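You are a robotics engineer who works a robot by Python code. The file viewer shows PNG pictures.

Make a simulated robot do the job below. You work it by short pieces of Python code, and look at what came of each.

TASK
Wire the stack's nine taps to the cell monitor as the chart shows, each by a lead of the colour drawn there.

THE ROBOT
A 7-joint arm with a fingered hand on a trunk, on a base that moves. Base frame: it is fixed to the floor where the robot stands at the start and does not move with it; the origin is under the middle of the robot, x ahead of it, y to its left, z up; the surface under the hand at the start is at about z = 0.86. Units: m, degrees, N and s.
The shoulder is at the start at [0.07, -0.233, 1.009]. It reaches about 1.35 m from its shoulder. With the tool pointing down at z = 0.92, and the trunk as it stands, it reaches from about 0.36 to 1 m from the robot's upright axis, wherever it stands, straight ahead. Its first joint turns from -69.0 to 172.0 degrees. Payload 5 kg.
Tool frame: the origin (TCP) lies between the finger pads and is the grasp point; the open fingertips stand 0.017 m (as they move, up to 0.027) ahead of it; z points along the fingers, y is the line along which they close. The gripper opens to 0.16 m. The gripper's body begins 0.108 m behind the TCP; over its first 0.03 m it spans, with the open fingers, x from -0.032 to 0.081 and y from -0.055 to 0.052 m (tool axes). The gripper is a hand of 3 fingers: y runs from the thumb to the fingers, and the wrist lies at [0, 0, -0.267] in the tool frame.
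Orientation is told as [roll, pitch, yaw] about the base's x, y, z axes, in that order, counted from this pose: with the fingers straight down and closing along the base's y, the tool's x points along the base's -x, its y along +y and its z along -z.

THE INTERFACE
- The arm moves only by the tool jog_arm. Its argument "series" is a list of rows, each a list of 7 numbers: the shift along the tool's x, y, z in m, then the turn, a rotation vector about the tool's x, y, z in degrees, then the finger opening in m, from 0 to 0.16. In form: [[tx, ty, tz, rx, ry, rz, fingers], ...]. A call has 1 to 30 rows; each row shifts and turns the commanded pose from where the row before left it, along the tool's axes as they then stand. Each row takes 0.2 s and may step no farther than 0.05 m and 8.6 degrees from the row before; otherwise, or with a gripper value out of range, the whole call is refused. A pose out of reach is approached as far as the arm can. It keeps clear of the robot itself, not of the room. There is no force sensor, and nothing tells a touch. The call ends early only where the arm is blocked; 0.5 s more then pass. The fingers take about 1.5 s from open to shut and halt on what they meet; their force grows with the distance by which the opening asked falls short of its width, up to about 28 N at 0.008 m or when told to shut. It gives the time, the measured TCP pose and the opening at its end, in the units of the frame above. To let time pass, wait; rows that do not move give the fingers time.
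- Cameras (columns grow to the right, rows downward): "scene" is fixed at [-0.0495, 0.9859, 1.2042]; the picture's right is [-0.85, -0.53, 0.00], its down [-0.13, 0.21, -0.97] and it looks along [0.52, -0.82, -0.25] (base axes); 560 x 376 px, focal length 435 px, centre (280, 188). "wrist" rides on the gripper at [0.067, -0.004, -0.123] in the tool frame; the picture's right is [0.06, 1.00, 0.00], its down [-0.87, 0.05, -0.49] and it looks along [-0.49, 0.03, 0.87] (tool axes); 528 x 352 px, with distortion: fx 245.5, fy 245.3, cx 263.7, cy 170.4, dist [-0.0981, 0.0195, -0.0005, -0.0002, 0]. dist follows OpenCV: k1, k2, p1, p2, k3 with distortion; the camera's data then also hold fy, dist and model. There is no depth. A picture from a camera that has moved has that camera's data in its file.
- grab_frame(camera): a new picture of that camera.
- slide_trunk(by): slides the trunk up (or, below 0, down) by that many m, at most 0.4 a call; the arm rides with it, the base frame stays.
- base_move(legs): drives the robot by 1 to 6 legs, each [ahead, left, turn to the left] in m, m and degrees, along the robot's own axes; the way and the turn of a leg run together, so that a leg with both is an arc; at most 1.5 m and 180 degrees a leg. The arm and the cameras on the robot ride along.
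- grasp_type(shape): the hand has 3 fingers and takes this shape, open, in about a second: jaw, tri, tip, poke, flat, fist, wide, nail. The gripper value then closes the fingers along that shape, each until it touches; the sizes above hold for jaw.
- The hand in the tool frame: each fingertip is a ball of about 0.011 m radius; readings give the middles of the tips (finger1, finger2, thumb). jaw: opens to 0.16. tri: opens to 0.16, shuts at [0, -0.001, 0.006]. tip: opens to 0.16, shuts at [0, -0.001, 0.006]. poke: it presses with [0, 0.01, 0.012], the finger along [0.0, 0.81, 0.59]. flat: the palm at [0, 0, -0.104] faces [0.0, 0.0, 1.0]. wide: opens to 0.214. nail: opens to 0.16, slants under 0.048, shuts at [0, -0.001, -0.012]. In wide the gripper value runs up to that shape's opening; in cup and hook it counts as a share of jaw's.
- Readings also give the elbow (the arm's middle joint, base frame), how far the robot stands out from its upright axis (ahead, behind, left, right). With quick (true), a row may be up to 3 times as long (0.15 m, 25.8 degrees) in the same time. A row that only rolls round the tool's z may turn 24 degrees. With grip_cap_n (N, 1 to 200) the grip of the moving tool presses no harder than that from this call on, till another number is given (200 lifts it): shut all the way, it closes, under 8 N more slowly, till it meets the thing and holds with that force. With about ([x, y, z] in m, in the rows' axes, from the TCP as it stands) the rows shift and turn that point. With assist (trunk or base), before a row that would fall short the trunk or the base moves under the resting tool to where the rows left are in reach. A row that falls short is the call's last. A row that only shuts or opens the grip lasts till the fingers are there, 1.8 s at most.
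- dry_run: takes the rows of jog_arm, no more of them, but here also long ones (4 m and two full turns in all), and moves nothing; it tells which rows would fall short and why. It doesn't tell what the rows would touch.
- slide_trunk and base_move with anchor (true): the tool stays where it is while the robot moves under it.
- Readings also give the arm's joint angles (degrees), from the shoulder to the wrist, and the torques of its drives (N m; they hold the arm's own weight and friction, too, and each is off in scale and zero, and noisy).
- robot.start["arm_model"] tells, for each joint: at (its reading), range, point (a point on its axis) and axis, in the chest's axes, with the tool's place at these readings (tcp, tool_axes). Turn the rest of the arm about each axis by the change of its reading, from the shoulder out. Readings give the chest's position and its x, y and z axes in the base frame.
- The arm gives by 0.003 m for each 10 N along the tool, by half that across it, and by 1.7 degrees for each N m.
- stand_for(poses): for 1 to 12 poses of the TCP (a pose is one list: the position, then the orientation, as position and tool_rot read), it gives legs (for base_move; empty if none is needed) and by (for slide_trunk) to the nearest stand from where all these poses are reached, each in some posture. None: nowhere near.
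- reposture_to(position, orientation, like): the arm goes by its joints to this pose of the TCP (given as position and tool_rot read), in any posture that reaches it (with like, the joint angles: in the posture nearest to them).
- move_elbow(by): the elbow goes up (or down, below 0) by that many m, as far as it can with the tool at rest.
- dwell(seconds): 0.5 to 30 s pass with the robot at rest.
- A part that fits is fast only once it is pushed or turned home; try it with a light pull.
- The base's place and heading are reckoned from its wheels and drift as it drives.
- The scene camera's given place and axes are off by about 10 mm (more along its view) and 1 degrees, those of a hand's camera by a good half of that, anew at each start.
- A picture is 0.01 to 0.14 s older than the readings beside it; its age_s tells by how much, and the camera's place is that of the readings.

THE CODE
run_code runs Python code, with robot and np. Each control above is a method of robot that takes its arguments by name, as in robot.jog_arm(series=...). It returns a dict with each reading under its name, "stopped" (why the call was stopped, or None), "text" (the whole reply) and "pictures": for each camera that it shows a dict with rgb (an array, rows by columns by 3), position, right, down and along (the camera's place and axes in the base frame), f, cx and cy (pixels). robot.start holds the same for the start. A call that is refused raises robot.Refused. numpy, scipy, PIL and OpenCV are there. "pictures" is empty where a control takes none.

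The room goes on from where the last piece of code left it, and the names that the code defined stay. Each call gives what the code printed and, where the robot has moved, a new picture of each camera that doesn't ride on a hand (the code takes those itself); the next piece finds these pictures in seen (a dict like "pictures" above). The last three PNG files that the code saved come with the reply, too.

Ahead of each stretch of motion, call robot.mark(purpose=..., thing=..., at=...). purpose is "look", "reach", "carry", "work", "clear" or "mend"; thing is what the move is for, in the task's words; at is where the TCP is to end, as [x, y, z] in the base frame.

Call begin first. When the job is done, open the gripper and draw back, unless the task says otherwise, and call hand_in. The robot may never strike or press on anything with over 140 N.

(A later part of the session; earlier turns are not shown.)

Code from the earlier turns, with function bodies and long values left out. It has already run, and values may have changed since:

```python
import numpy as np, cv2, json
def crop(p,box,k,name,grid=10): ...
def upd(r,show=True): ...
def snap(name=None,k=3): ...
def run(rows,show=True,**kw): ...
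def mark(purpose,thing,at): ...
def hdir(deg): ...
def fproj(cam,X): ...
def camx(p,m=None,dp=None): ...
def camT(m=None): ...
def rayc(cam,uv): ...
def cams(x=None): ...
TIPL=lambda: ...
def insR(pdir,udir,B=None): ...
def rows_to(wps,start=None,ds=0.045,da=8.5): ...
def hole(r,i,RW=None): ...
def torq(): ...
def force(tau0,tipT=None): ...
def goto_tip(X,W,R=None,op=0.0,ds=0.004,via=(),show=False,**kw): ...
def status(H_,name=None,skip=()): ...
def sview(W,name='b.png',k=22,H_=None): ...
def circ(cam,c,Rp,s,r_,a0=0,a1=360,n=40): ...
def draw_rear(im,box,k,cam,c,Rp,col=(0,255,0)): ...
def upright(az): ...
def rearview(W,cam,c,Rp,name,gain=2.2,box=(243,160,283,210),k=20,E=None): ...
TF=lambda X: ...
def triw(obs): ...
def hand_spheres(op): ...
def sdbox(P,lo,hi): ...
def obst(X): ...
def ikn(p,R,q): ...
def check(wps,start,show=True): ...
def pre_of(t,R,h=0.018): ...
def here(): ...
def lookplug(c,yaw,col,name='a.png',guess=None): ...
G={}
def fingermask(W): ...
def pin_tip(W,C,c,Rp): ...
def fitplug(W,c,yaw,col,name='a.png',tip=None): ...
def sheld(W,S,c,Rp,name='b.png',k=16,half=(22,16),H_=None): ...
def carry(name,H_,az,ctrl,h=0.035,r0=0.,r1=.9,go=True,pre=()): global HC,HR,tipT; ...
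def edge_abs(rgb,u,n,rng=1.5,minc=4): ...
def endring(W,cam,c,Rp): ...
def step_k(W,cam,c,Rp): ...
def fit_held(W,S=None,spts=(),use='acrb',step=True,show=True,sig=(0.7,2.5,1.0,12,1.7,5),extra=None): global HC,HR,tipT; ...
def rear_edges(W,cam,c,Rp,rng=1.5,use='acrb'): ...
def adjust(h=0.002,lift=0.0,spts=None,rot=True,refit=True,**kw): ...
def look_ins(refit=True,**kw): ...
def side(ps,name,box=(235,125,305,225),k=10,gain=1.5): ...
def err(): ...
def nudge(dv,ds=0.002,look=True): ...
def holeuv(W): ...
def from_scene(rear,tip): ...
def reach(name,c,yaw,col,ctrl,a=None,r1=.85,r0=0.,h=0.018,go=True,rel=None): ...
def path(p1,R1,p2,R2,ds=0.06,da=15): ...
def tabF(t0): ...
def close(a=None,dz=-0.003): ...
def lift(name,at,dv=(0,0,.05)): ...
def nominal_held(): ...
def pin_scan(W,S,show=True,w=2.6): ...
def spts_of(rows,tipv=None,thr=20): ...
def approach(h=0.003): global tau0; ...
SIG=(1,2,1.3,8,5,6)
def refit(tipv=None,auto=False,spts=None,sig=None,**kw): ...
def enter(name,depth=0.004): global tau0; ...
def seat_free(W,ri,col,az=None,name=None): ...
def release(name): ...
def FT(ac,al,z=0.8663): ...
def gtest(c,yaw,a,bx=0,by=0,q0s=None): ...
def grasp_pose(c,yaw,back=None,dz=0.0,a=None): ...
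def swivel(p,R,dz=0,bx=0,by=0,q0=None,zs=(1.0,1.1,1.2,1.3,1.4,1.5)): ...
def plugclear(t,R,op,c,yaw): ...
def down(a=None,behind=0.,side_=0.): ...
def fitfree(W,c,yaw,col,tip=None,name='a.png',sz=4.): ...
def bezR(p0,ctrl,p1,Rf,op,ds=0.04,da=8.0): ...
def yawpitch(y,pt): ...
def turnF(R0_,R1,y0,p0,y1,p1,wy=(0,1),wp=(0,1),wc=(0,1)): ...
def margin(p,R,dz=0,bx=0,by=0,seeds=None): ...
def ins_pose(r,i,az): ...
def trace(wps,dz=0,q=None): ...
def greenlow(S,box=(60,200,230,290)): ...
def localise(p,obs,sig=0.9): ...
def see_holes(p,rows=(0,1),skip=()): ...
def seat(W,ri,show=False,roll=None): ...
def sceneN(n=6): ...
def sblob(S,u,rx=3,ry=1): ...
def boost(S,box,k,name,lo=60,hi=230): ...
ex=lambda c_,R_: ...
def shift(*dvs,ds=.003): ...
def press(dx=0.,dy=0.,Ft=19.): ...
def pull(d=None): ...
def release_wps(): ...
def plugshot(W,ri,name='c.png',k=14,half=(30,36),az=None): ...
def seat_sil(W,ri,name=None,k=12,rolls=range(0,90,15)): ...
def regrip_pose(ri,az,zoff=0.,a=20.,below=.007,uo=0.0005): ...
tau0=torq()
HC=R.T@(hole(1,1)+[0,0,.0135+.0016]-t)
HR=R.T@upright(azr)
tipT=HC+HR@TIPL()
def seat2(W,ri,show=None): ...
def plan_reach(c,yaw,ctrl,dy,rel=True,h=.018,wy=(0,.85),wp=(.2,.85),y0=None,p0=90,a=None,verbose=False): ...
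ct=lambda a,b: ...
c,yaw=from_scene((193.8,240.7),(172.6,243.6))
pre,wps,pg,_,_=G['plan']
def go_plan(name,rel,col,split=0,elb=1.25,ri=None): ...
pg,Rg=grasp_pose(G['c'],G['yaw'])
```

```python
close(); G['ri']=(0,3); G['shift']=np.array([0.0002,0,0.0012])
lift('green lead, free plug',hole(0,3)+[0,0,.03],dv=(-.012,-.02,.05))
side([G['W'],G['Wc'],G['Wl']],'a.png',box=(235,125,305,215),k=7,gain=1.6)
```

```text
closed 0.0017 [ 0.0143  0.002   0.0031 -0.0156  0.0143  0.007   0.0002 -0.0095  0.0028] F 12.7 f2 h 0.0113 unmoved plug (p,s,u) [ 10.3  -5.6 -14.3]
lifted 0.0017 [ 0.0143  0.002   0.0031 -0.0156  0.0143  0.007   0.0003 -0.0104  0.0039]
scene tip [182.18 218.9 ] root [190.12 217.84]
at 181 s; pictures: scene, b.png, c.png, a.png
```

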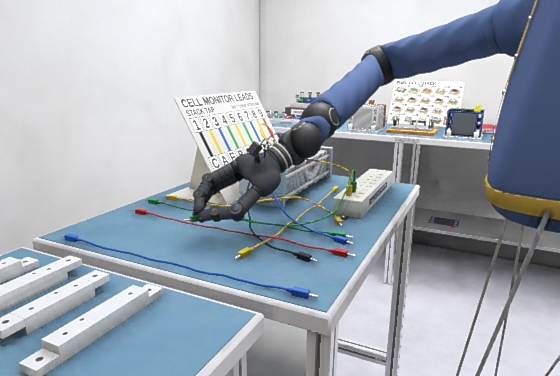

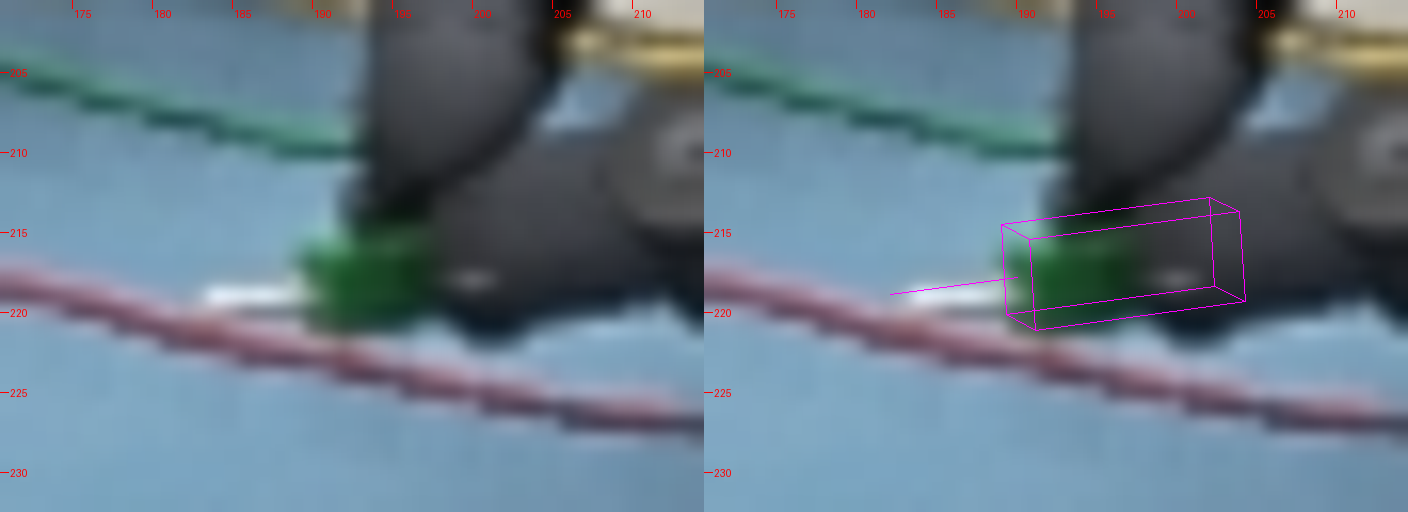

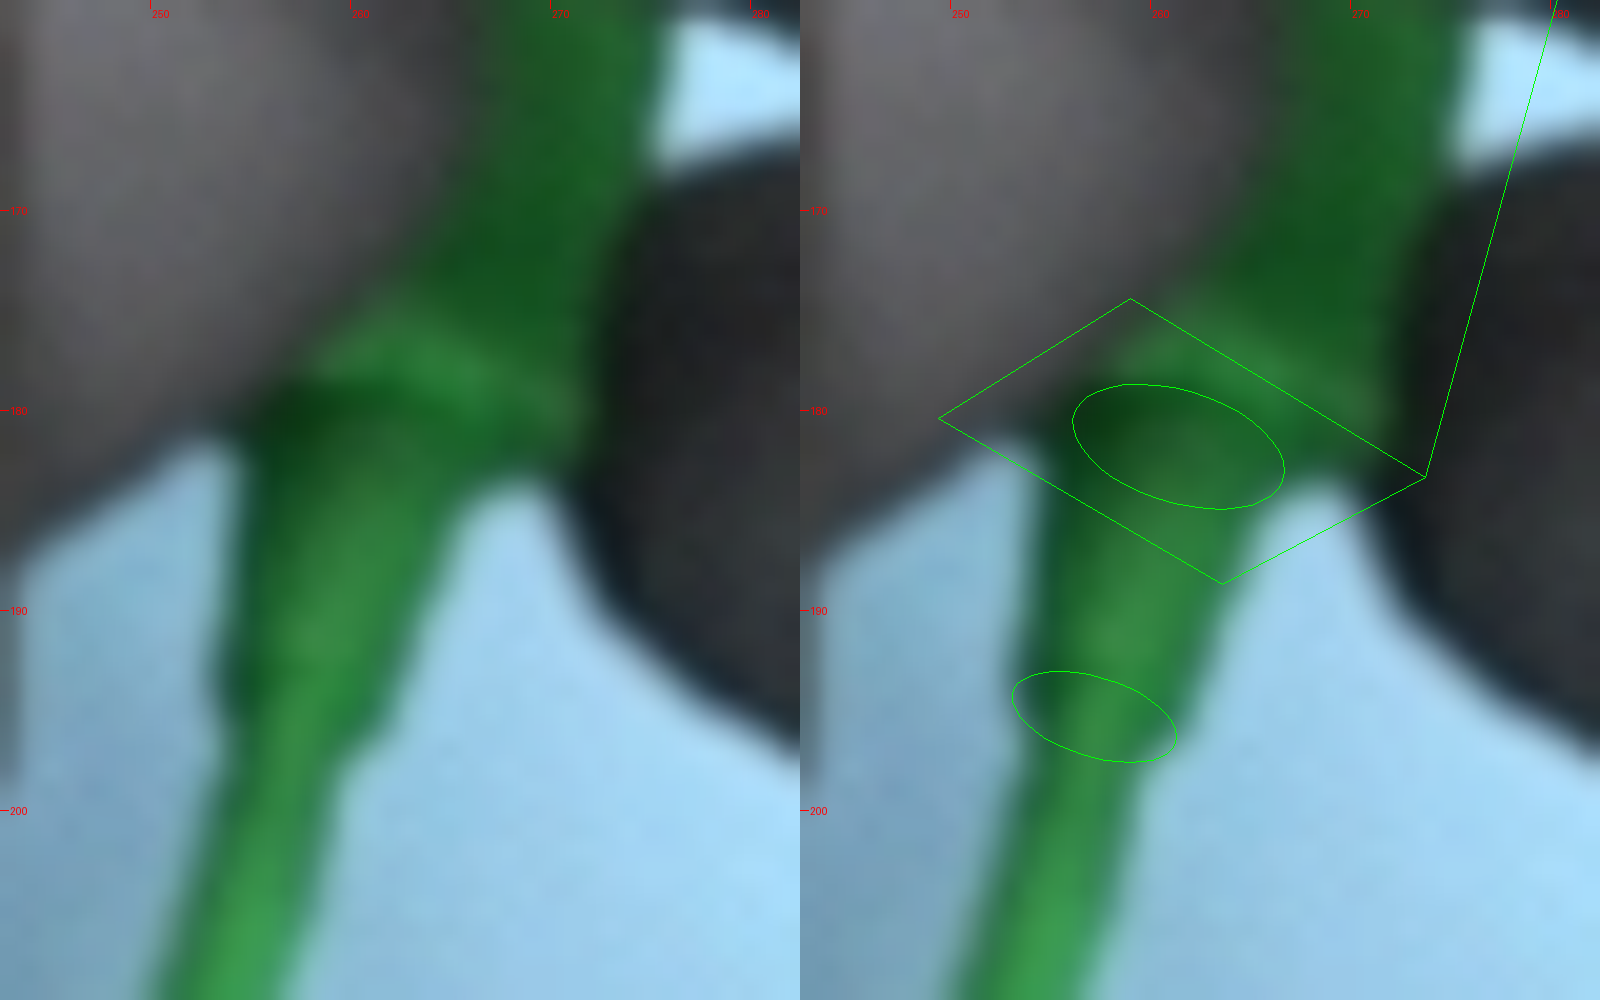

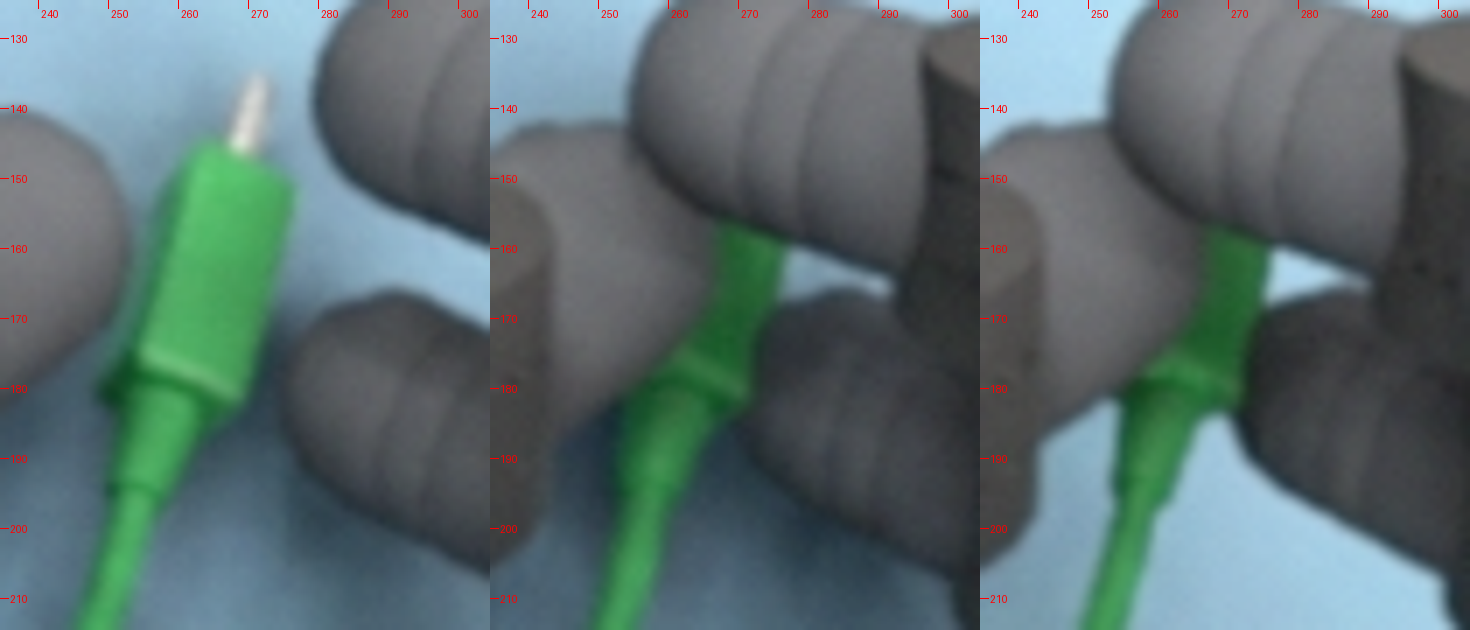

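```python
def carry2(name,ri,az,ctrl,y0,dy,h=0.03,wy=(0.03,.92),wp=(.08,.8),p0=0,go=True,verbose=False,pre=()):
    global tipT,HC,HR
    H_=hole(*ri); HC,HR=G['HC'],G['HR']; tipT=HC+HR@TIPL(); st=here(); Ri=insR(HR[:,0],hdir(az)); pS=H_+[0,0,h]-Ri@tipT-G['dp0'][:3]/1e3*0; G.update(H=H_,az=az,ri=ri)
    s2=(pre[-1][0],pre[-1][1]) if pre else st; y1=y0+((az-y0)%360 if dy>0 else -((y0-az)%360))
    wps=list(pre)+bezR(s2[0],ctrl(s2[0],pS),pS,turnF(s2[1],Ri,y0,p0,y1,90,wy=wy,wp=wp,wc=(0,.9)),0.0,da=8.3); check(wps,st); rows=rows_to(wps,start=st,ds=.0499,da=8.59)
    d=robot.dry_run(series=(rows+rows_to([(pS-[0,0,h+.02],Ri,0.0)],start=(pS,Ri)))[:30])['text'].split('\n')[0]; print(len(rows),d)
    if verbose: trace(wps)
    if not go or 'every row' not in d: return None
    mark('carry',name,pS-[0,0,h]); r=run(rows); print(np.ravel(r['fingertips']),r['elbow'])
    W=snap('a.png',2); ob=see_holes(W); localise(W,ob); G['Ws'],G['Ss']=W,sceneN(3)
    sheld(W,G['Ss'],HC,HR,half=(20,24),k=16); rearview(W,camT(),HC,HR,'c.png',3.5 if G['col']=='K' else 2.2); return W
G['dp0']=np.array([0.,0.3,0,0,0,0])
fit_held(G['Wl'],spts=[(.0295,(182.8,219.6),np.array([.8,.6])),(.0135,(190.0,218.8),np.array([.8,.6]))],sig=SIG,step=False,show=False)
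W=carry2('green lead, free plug',(0,3),-118,lambda a,b:[a+[-.03,-.04,.2],b+[-.07,.03,.16]],61,+1)
```

```text
x [-0.1  0.8  0.4 -4.8  3.3  1.5] n [ 9 14  5  8] k None rms 0.58 tip psu [ 39.9  -4.4 -14. ] +- [0.7 1.2 1.5]
{'stack': (0.046, 'f1'), 'mon': (0.139, 'j5'), 'chart': (0.119, 'th'), 'table': (0.073, 'thP')} ik 0.0 [ 104.   57. -104.  119.  -58.    7.  -25.]
28 every row is in reach
t 187.0 stop None p [0.57, -0.0423, 1.0375] rot [-11.3, -24.2, 91.1] op 0.0001 q [118.5, 53.6, -124.1, 119.5, -46.1, 9.4, -22.3]
[ 0.0146  0.0007  0.0025 -0.0152  0.0149  0.0083 -0.0011 -0.0095  0.0032] [0.2414, -0.5074, 1.4819]
holes [(0, 4), (0, 5), (1, 2)] dp [-1.08  0.43 -0.44 -0.01 -0.02  0.02] res 0.6
scene tip [285.61 142.82] root [285.69 137.1 ]
at 188 s; pictures: scene, a.png, b.png, c.png
```

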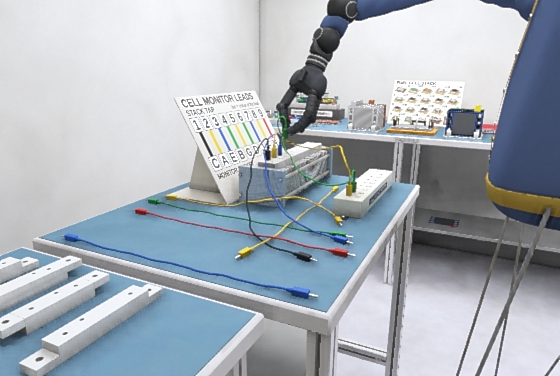

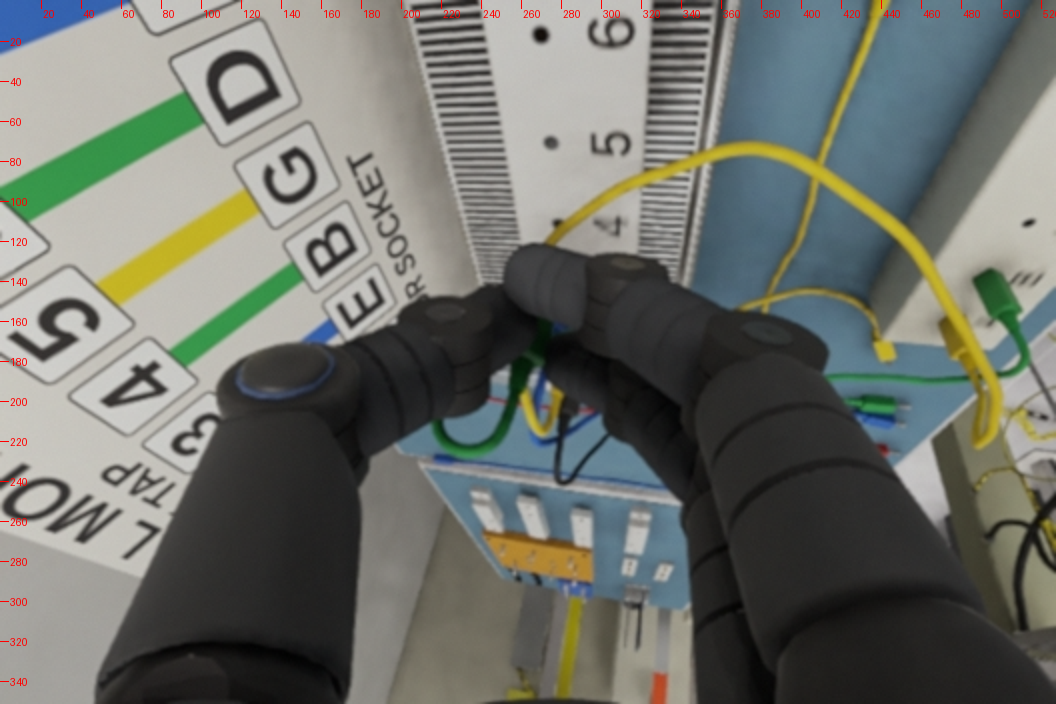

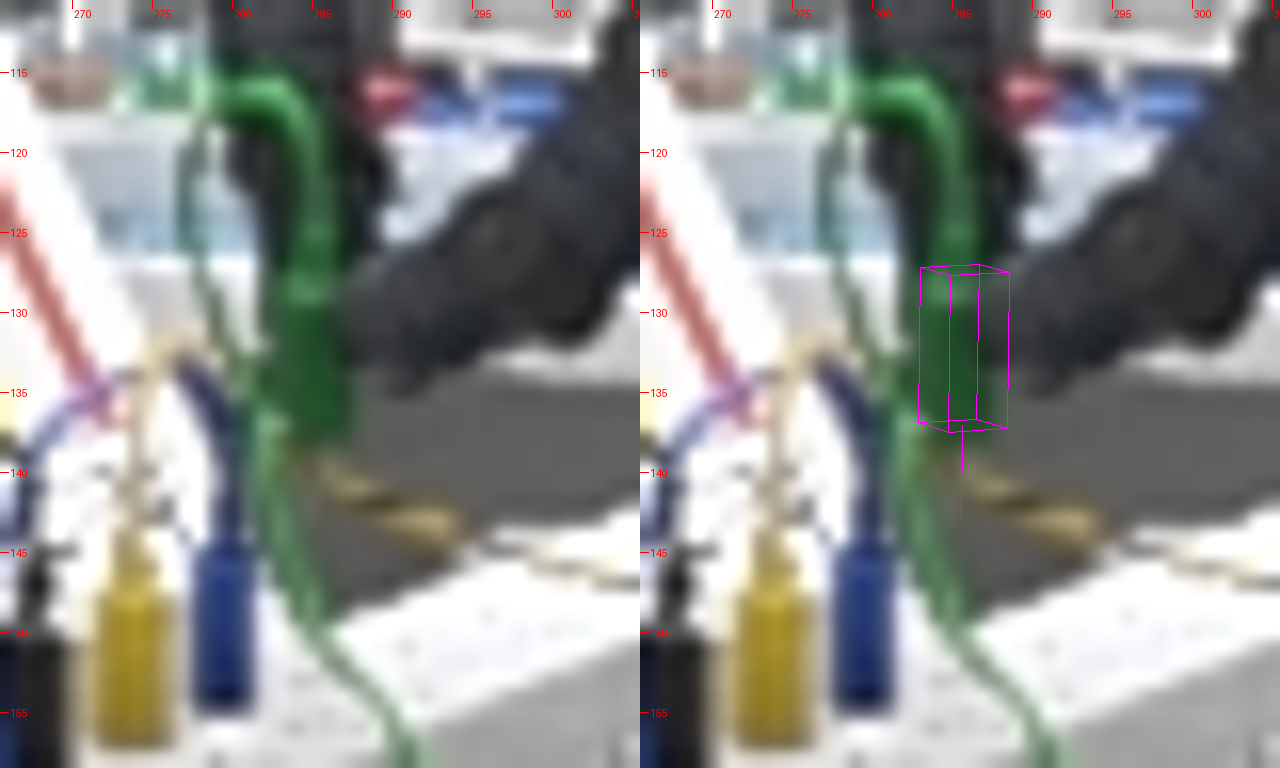

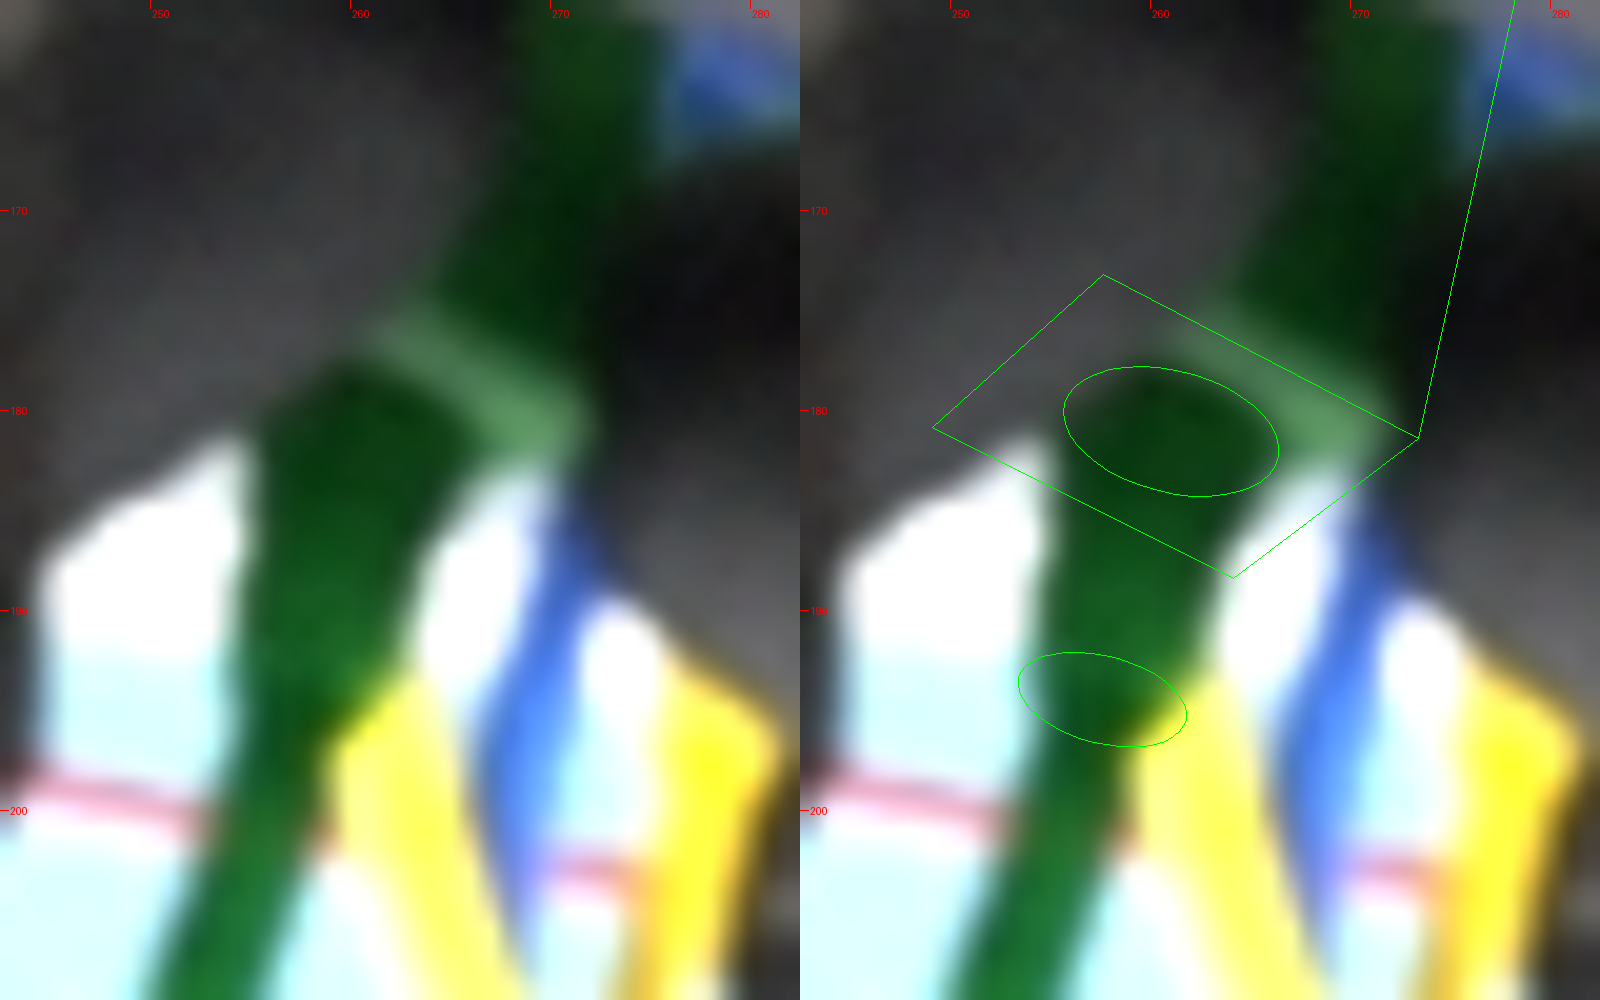

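```python
S=G['Ss']; crop(S,(250,100,375,215),10,'b.png',grid=10); crop(W,(200,50,528,260),4,'a.png',grid=20)
def tri_curve(W,uvs,spx):
    """for wrist pixels of a cable, the depth at which the ray meets the scene polyline of the same cable"""
    C=camx(W); P=np.array(spx,float); D=np.concatenate([np.linspace(P[i],P[i+1],30) for i in range(len(P)-1)]); out=[]
    for uv in uvs:
        d=np.ravel(rayc(C,np.array(uv,float))); X=C[0]+np.linspace(.08,.45,400)[:,None]*d/np.linalg.norm(d); U=fproj(cams(),X); dd=np.linalg.norm(U[:,None]-D[None],axis=2).min(1); i=dd.argmin(); out.append(X[i]); print(uv,TF(X[i:i+1])[0].round(3),round(dd[i],1))
    return out
_=tri_curve(W,[(275,120),(290,105),(310,92),(340,81),(375,74),(410,86),(450,117),(480,165)],[(277,133),(286,140),(293,143),(305,147),(325,146),(340,147),(346,156),(349,178)])
```

```text
(275, 120) [-0.004  0.125  1.   ] 0.1
(290, 105) [-0.013  0.134  0.995] 0.2
(310, 92) [-0.026  0.141  0.989] 0.2
(340, 81) [-0.044  0.146  0.984] 0.2
(375, 74) [-0.064  0.152  0.986] 0.2
(410, 86) [-0.084  0.147  0.989] 0.3
(450, 117) [-0.112  0.131  0.995] 0.2
(480, 165) [-0.145  0.098  1.002] 0.1
at 188 s; pictures: b.png, a.png
```

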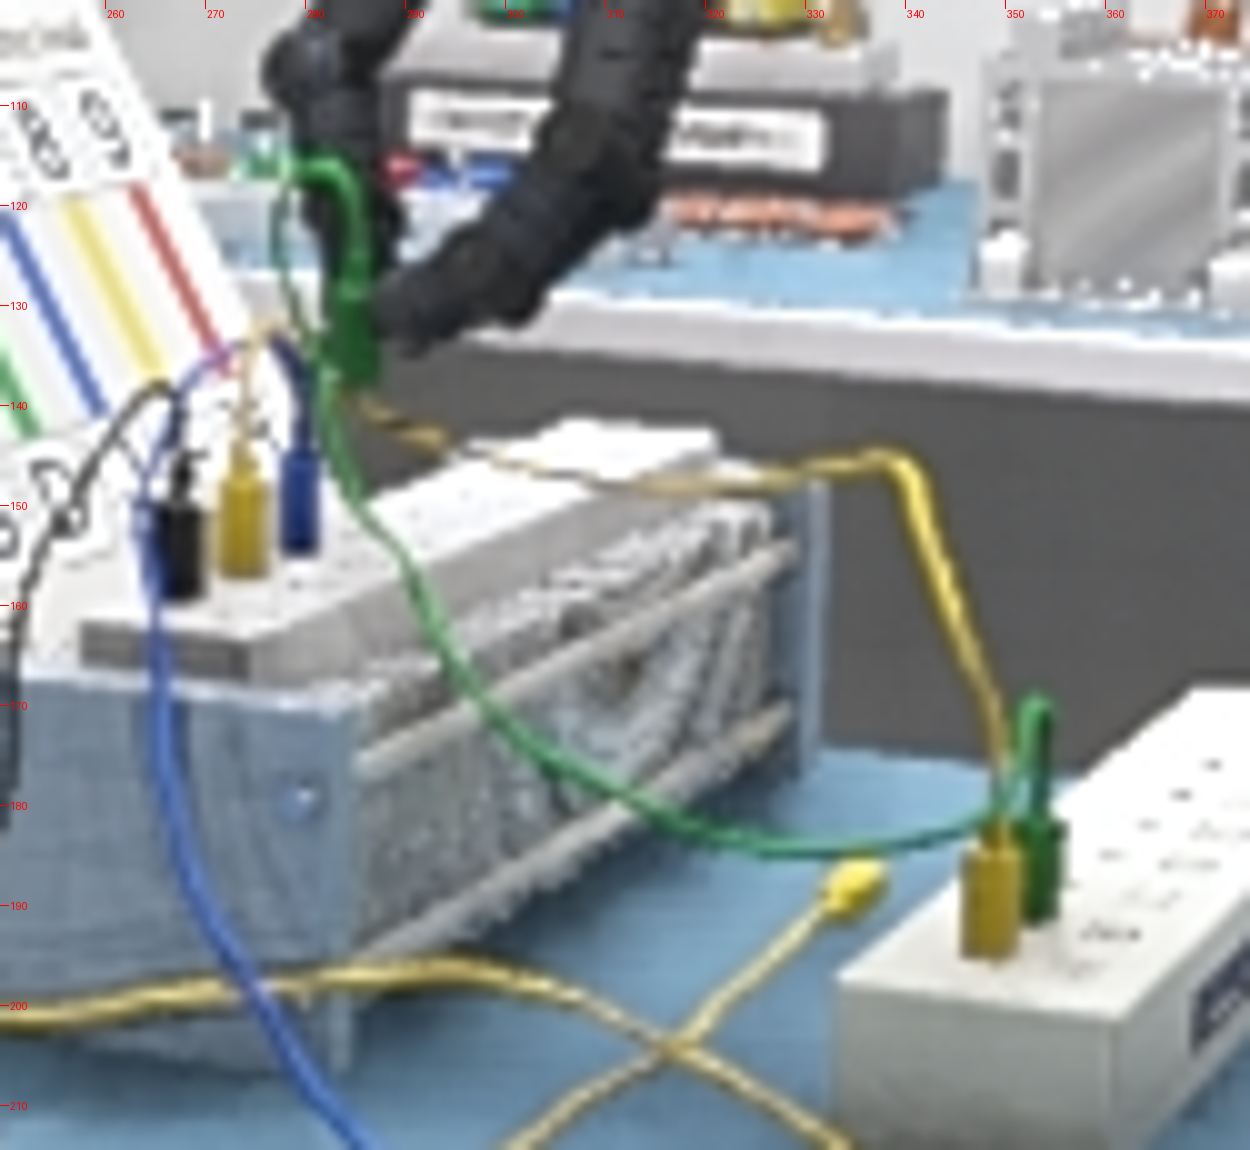

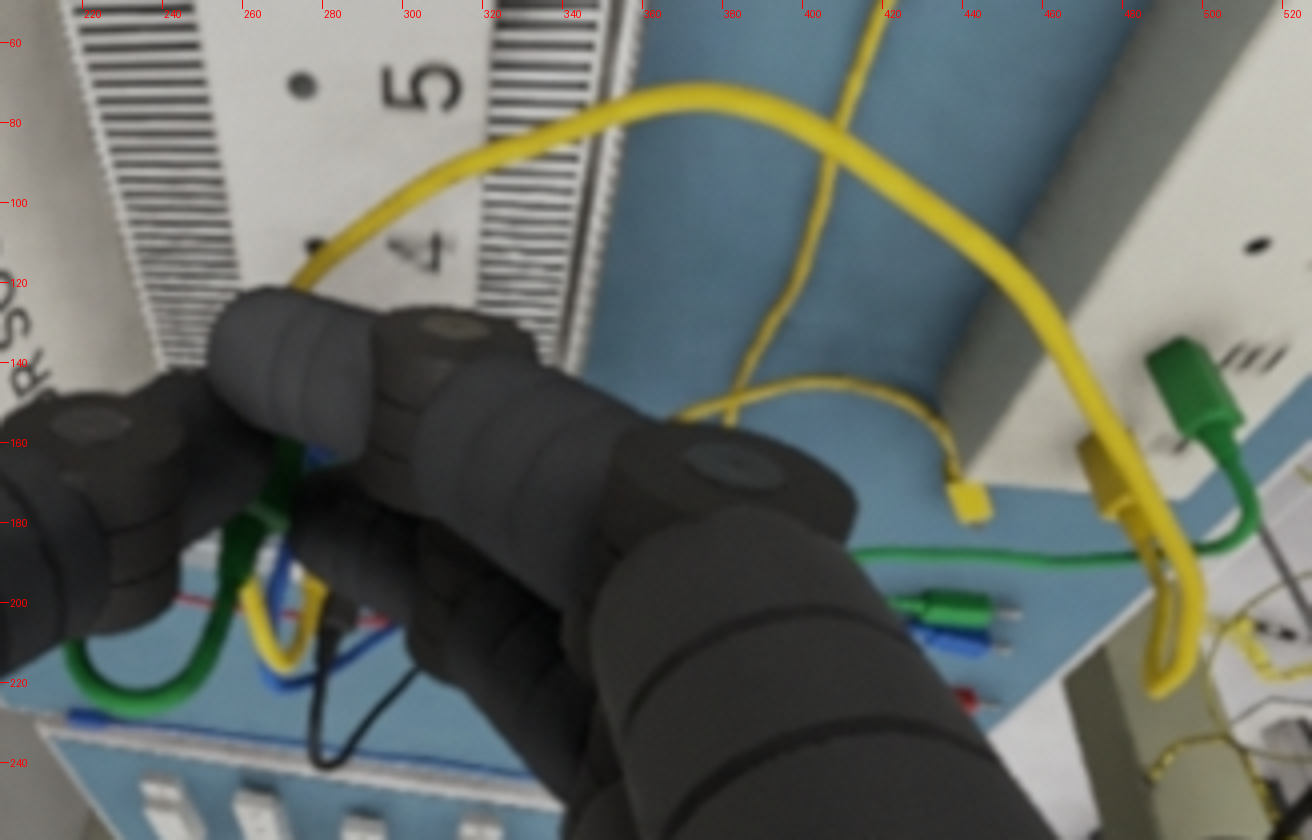

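```python
def approach(h=0.003,auto=True):
    global tau0
    t,R=here(); Ri=insR(HR[:,0],hdir(G['az'])); H_=G['H']; pS=H_+[0,0,h]-Ri@tipT
    run(rows_to([(pS+[0,0,.007],Ri,0.0,.015),(pS,Ri,0.0,.007)],start=(t,R),da=5),False); tau0=torq(); W=snap('a.png',2); ob=see_holes(W); localise(W,ob); S=sceneN(4); G['Wa'],G['Sa']=W,S; G['xa']=G['x'].copy()
    if auto: refit(auto=True)
    else:
        pin_scan(W,S); print('tip-hole',(err()*1e3).round(2)); sheld(W,S,HC,HR,half=(14,18),k=22,H_=H_); print('scene hole',fproj(cams(),H_)[0].round(2))
fit_held(G['Ws'],spts=[(.0135,(285.2,137.8),np.array([.5,.5])),(-.0135,(285.0,128.2),np.array([.5,.5]))],sig=SIG,step=False,show=False)
approach()
```

```text
x [ 1.   0.4 -1.1 -3.2  3.3  1.8] n [11 14  2  8] k None rms 0.43 tip psu [ 41.   -4.6 -15.6] +- [0.8 1.6 2.5]
holes [(0, 4), (0, 5)] dp [-0.07 -0.52 -1.29 -0.01  0.    0.  ] res 0.5
pin rows v,u,dark,model: [(148, 284.0, 3, 284.22), (149, 285.83, 48, 284.21), (150, 285.0, 9, 284.19), (151, 283.96, 271, 284.18), (152, 283.71, 103, 284.16), (153, 284.31, 112, 284.15)]
x [ 0.1  1.   0.4 -1.3  2.8  2.6] n [ 9 14  3  8] k None rms 0.6 tip psu [ 40.1  -3.4 -13.8] +- [0.7 1.5 2.6]
tip-hole [ 1.8  -0.48  3.45] dir [ 0.01  -0.012 -1.   ]
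scene tip [284.5  151.59] root [284.58 145.95]
scene hole [284.94 152.89]
at 189 s; pictures: scene, a.png, c.png, b.png
```

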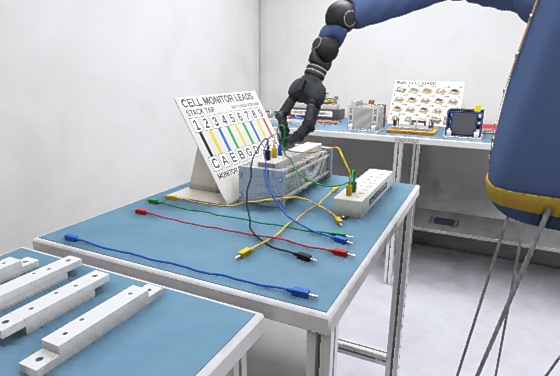

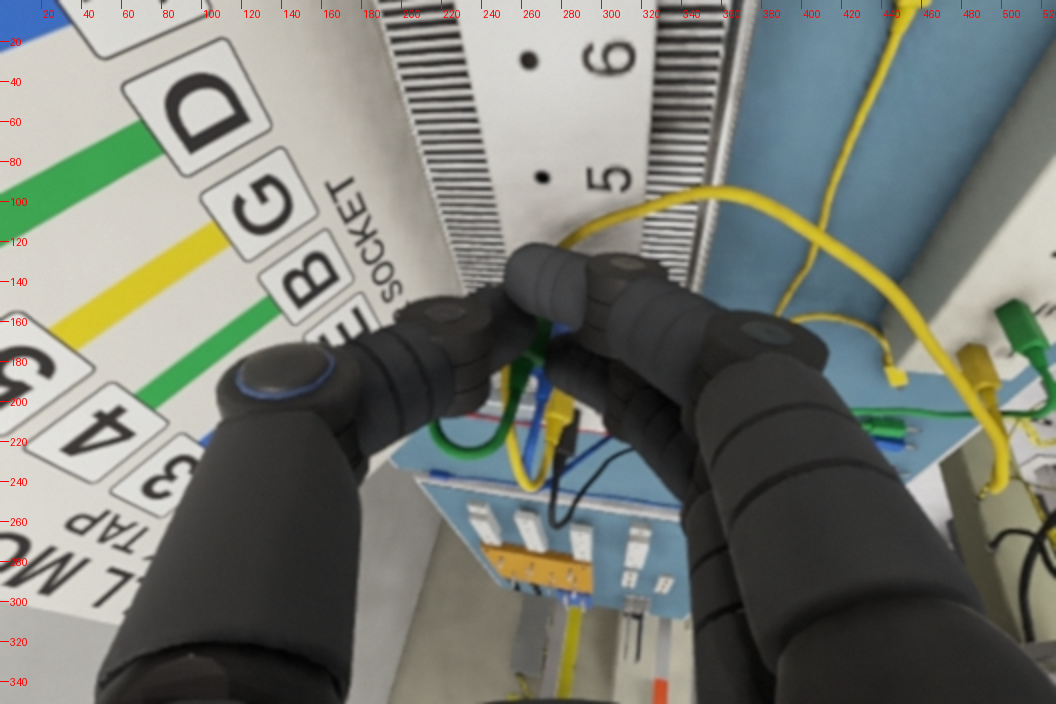

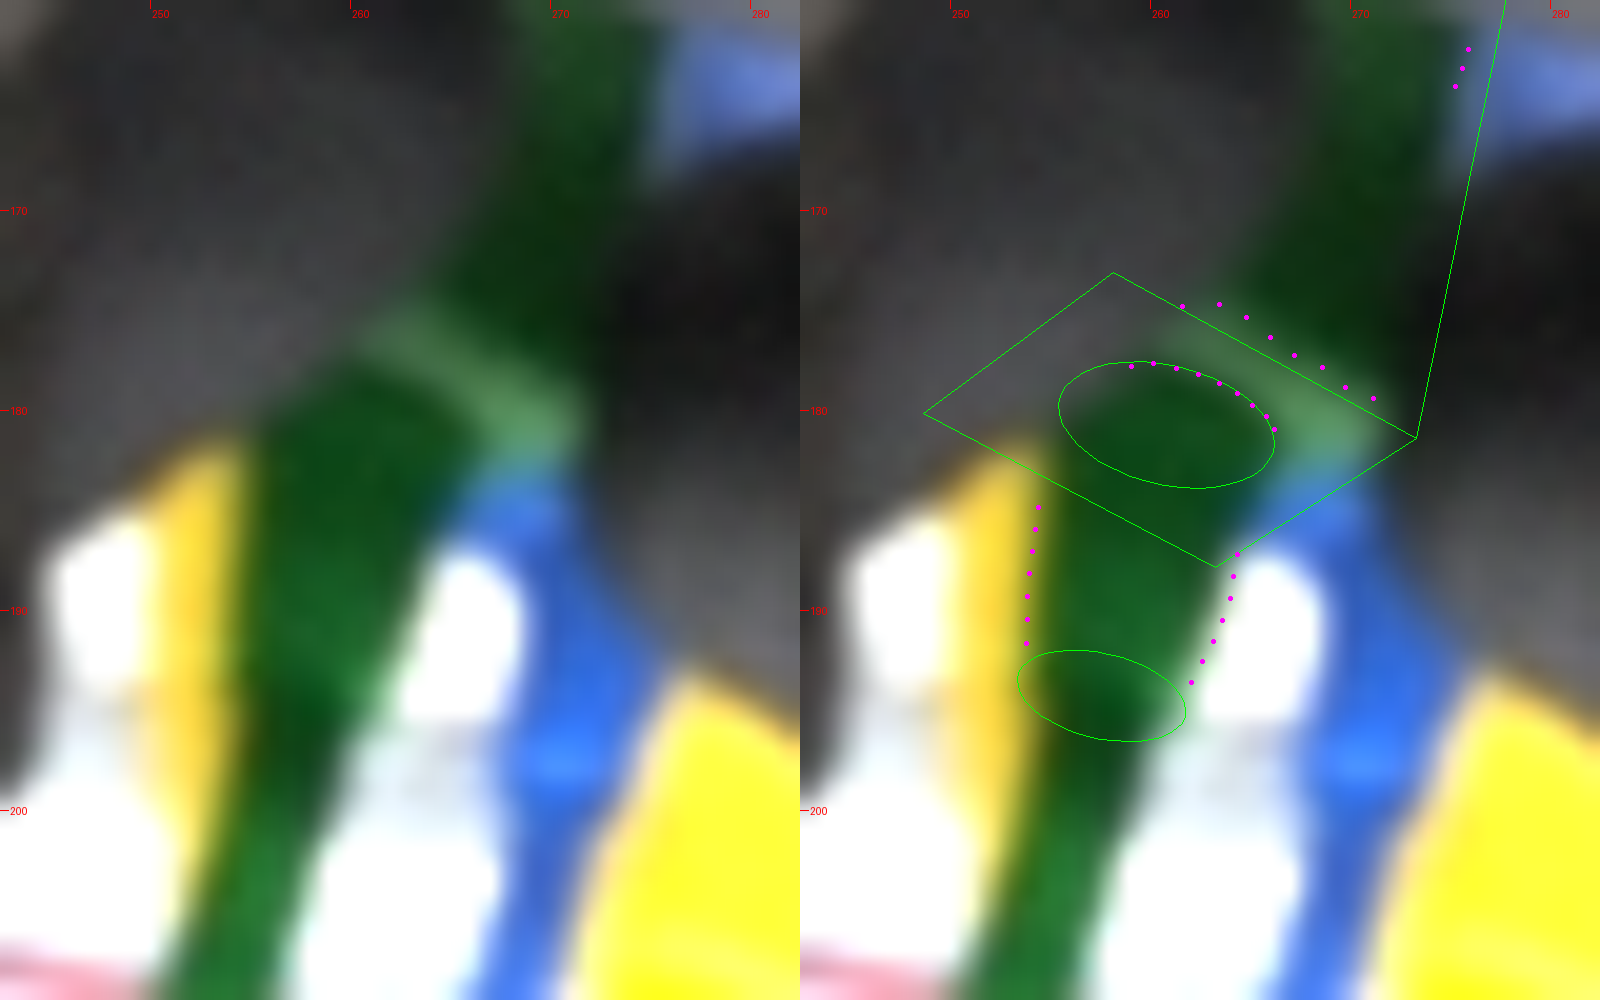

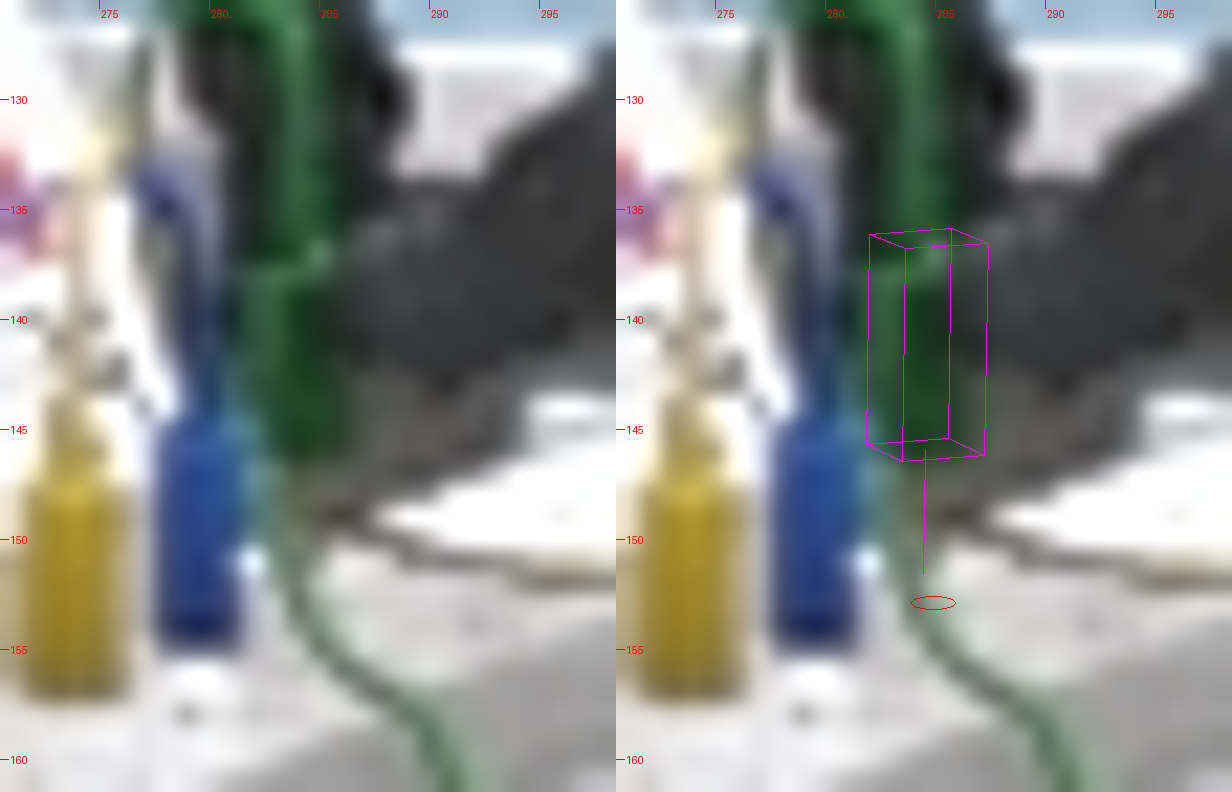

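```python
G['x']=G['xa'].copy(); S=G['Sa']; print((S['f32'][136:154,280:289,1]-S['f32'][136:154,280:289,2]).round())
refit(spts=[(.0135,(284.2,146.2),np.array([.4,.4])),(-.0135,(284.1,137.2),np.array([.5,.5]))])
```

```text
[[-21.  -8.   7.  24.  35.  31.  16.   2.  -3.]
 [-20.  -6.  12.  28.  35.  29.  14.   2.  -4.]
 [-21.  -5.  18.  33.  34.  24.  10.   0.  -4.]
 [-22.  -3.  20.  33.  31.  18.   6.  -1.  -3.]
 [-24.  -4.  21.  33.  28.  17.   5.  -0.  -2.]
 [-25.  -3.  20.  32.  29.  19.   8.   2.  -1.]
 [-27.  -4.  20.  31.  30.  23.  13.   4.   1.]
 [-30.  -8.  17.  30.  32.  27.  18.   8.   3.]
 [-40. -18.   9.  26.  32.  30.  22.  12.   5.]
 [-54. -33.  -2.  20.  30.  30.  23.  13.   6.]
 [-64. -44. -12.  15.  25.  25.  20.  11.   6.]
 [-67. -47. -14.  13.  22.  19.  13.   7.   3.]
 [-66. -47. -13.  14.  22.  15.   9.   5.   2.]
 [-66. -47. -12.  16.  21.  14.   8.   5.   3.]
 [-63. -45. -12.  15.  21.  13.   7.   5.   4.]
 [-60. -42. -11.  13.  20.  13.   5.   2.   2.]
 [-57. -41. -15.   8.  18.  14.   6.   1.   0.]
 [-53. -39. -16.   4.  16.  17.  10.   3.   0.]]
pin rows v,u,dark,model: [(147, 284.2, 9, 284.56), (148, 286.85, 11, 284.55), (149, 285.83, 48, 284.53), (150, 285.0, 9, 284.52), (151, 283.96, 271, 284.51), (152, 283.71, 103, 284.49), (153, 284.31, 112, 284.48)]
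x [ 0.7  0.7 -0.6 -1.   3.3  2.4] n [ 9 14  4  8] k None rms 0.37 tip psu [ 40.7  -3.9 -15.1] +- [0.7 1.4 2.3]
tip-hole [1.96 0.87 2.83] dir [ 0.01  -0.002 -1.   ]
scene tip [284.19 151.87] root [284.3  146.23]
scene hole [284.94 152.89]
at 189 s; pictures: c.png, b.png
```

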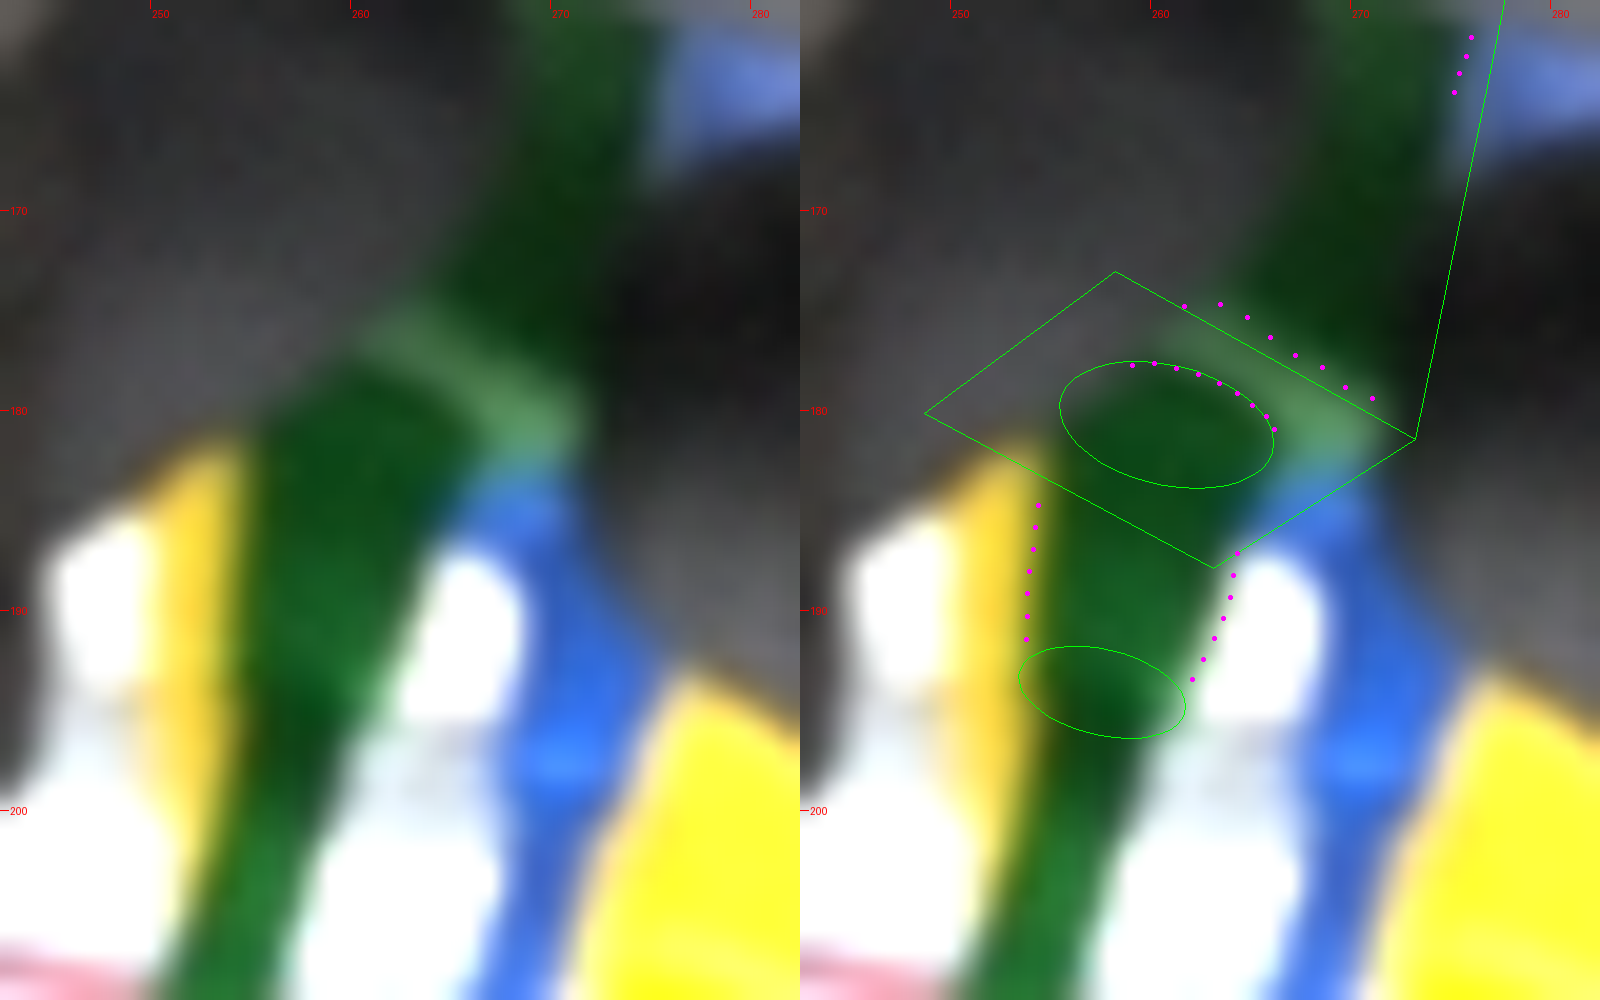

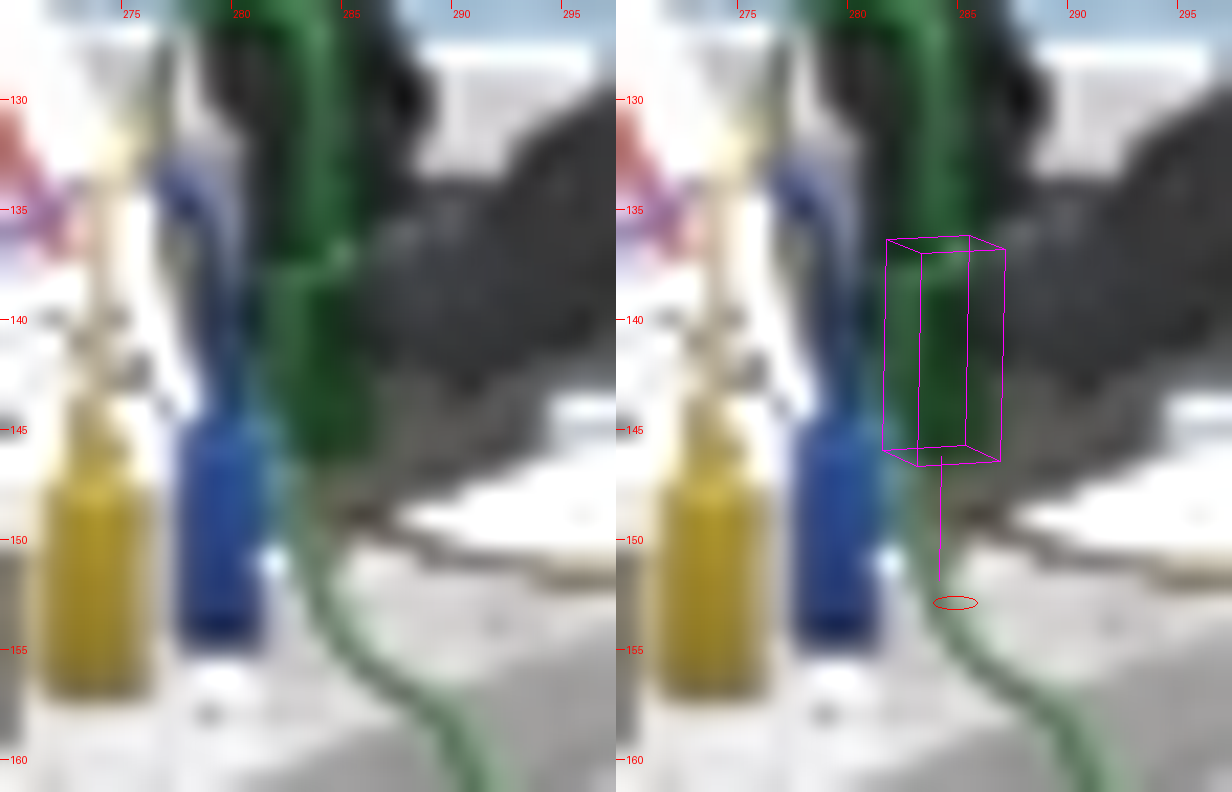

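```python
W=G['Wa']; crop(S,(268,125,350,170),15,'b.png',grid=5); crop(W,(230,85,380,250),6,'a.png',grid=10)
_=tri_curve(W,[(282,119.5),(290,113),(300,109),(320,103),(345,96),(370,96)],[(283,146.5),(285.5,149),(288,150.5),(293,151.7),(298,152),(310,152),(325,150)])
_=tri_curve(W,[(251,184),(252,195),(254,210),(258,230),(265,243)],[(274,138),(274.5,133),(276.5,132.5),(277.5,137),(279,141),(281,144),(283,146.5)])
```

```text
(282, 119.5) [-0.006  0.122  0.974] 0.1
(290, 113) [-0.012  0.126  0.972] 0.1
(300, 109) [-0.018  0.129  0.971] 0.0
(320, 103) [-0.031  0.135  0.971] 0.1
(345, 96) [-0.046  0.14   0.971] 0.2
(370, 96) [-0.06   0.142  0.972] 0.2
(251, 184) [0.012 0.091 1.008] 0.1
(252, 195) [0.011 0.085 1.014] 0.1
(254, 210) [0.009 0.077 1.021] 0.1
(258, 230) [0.008 0.057 1.028] 0.1
(265, 243) [0.003 0.047 1.033] 0.1
at 189 s; pictures: b.png, a.png
```

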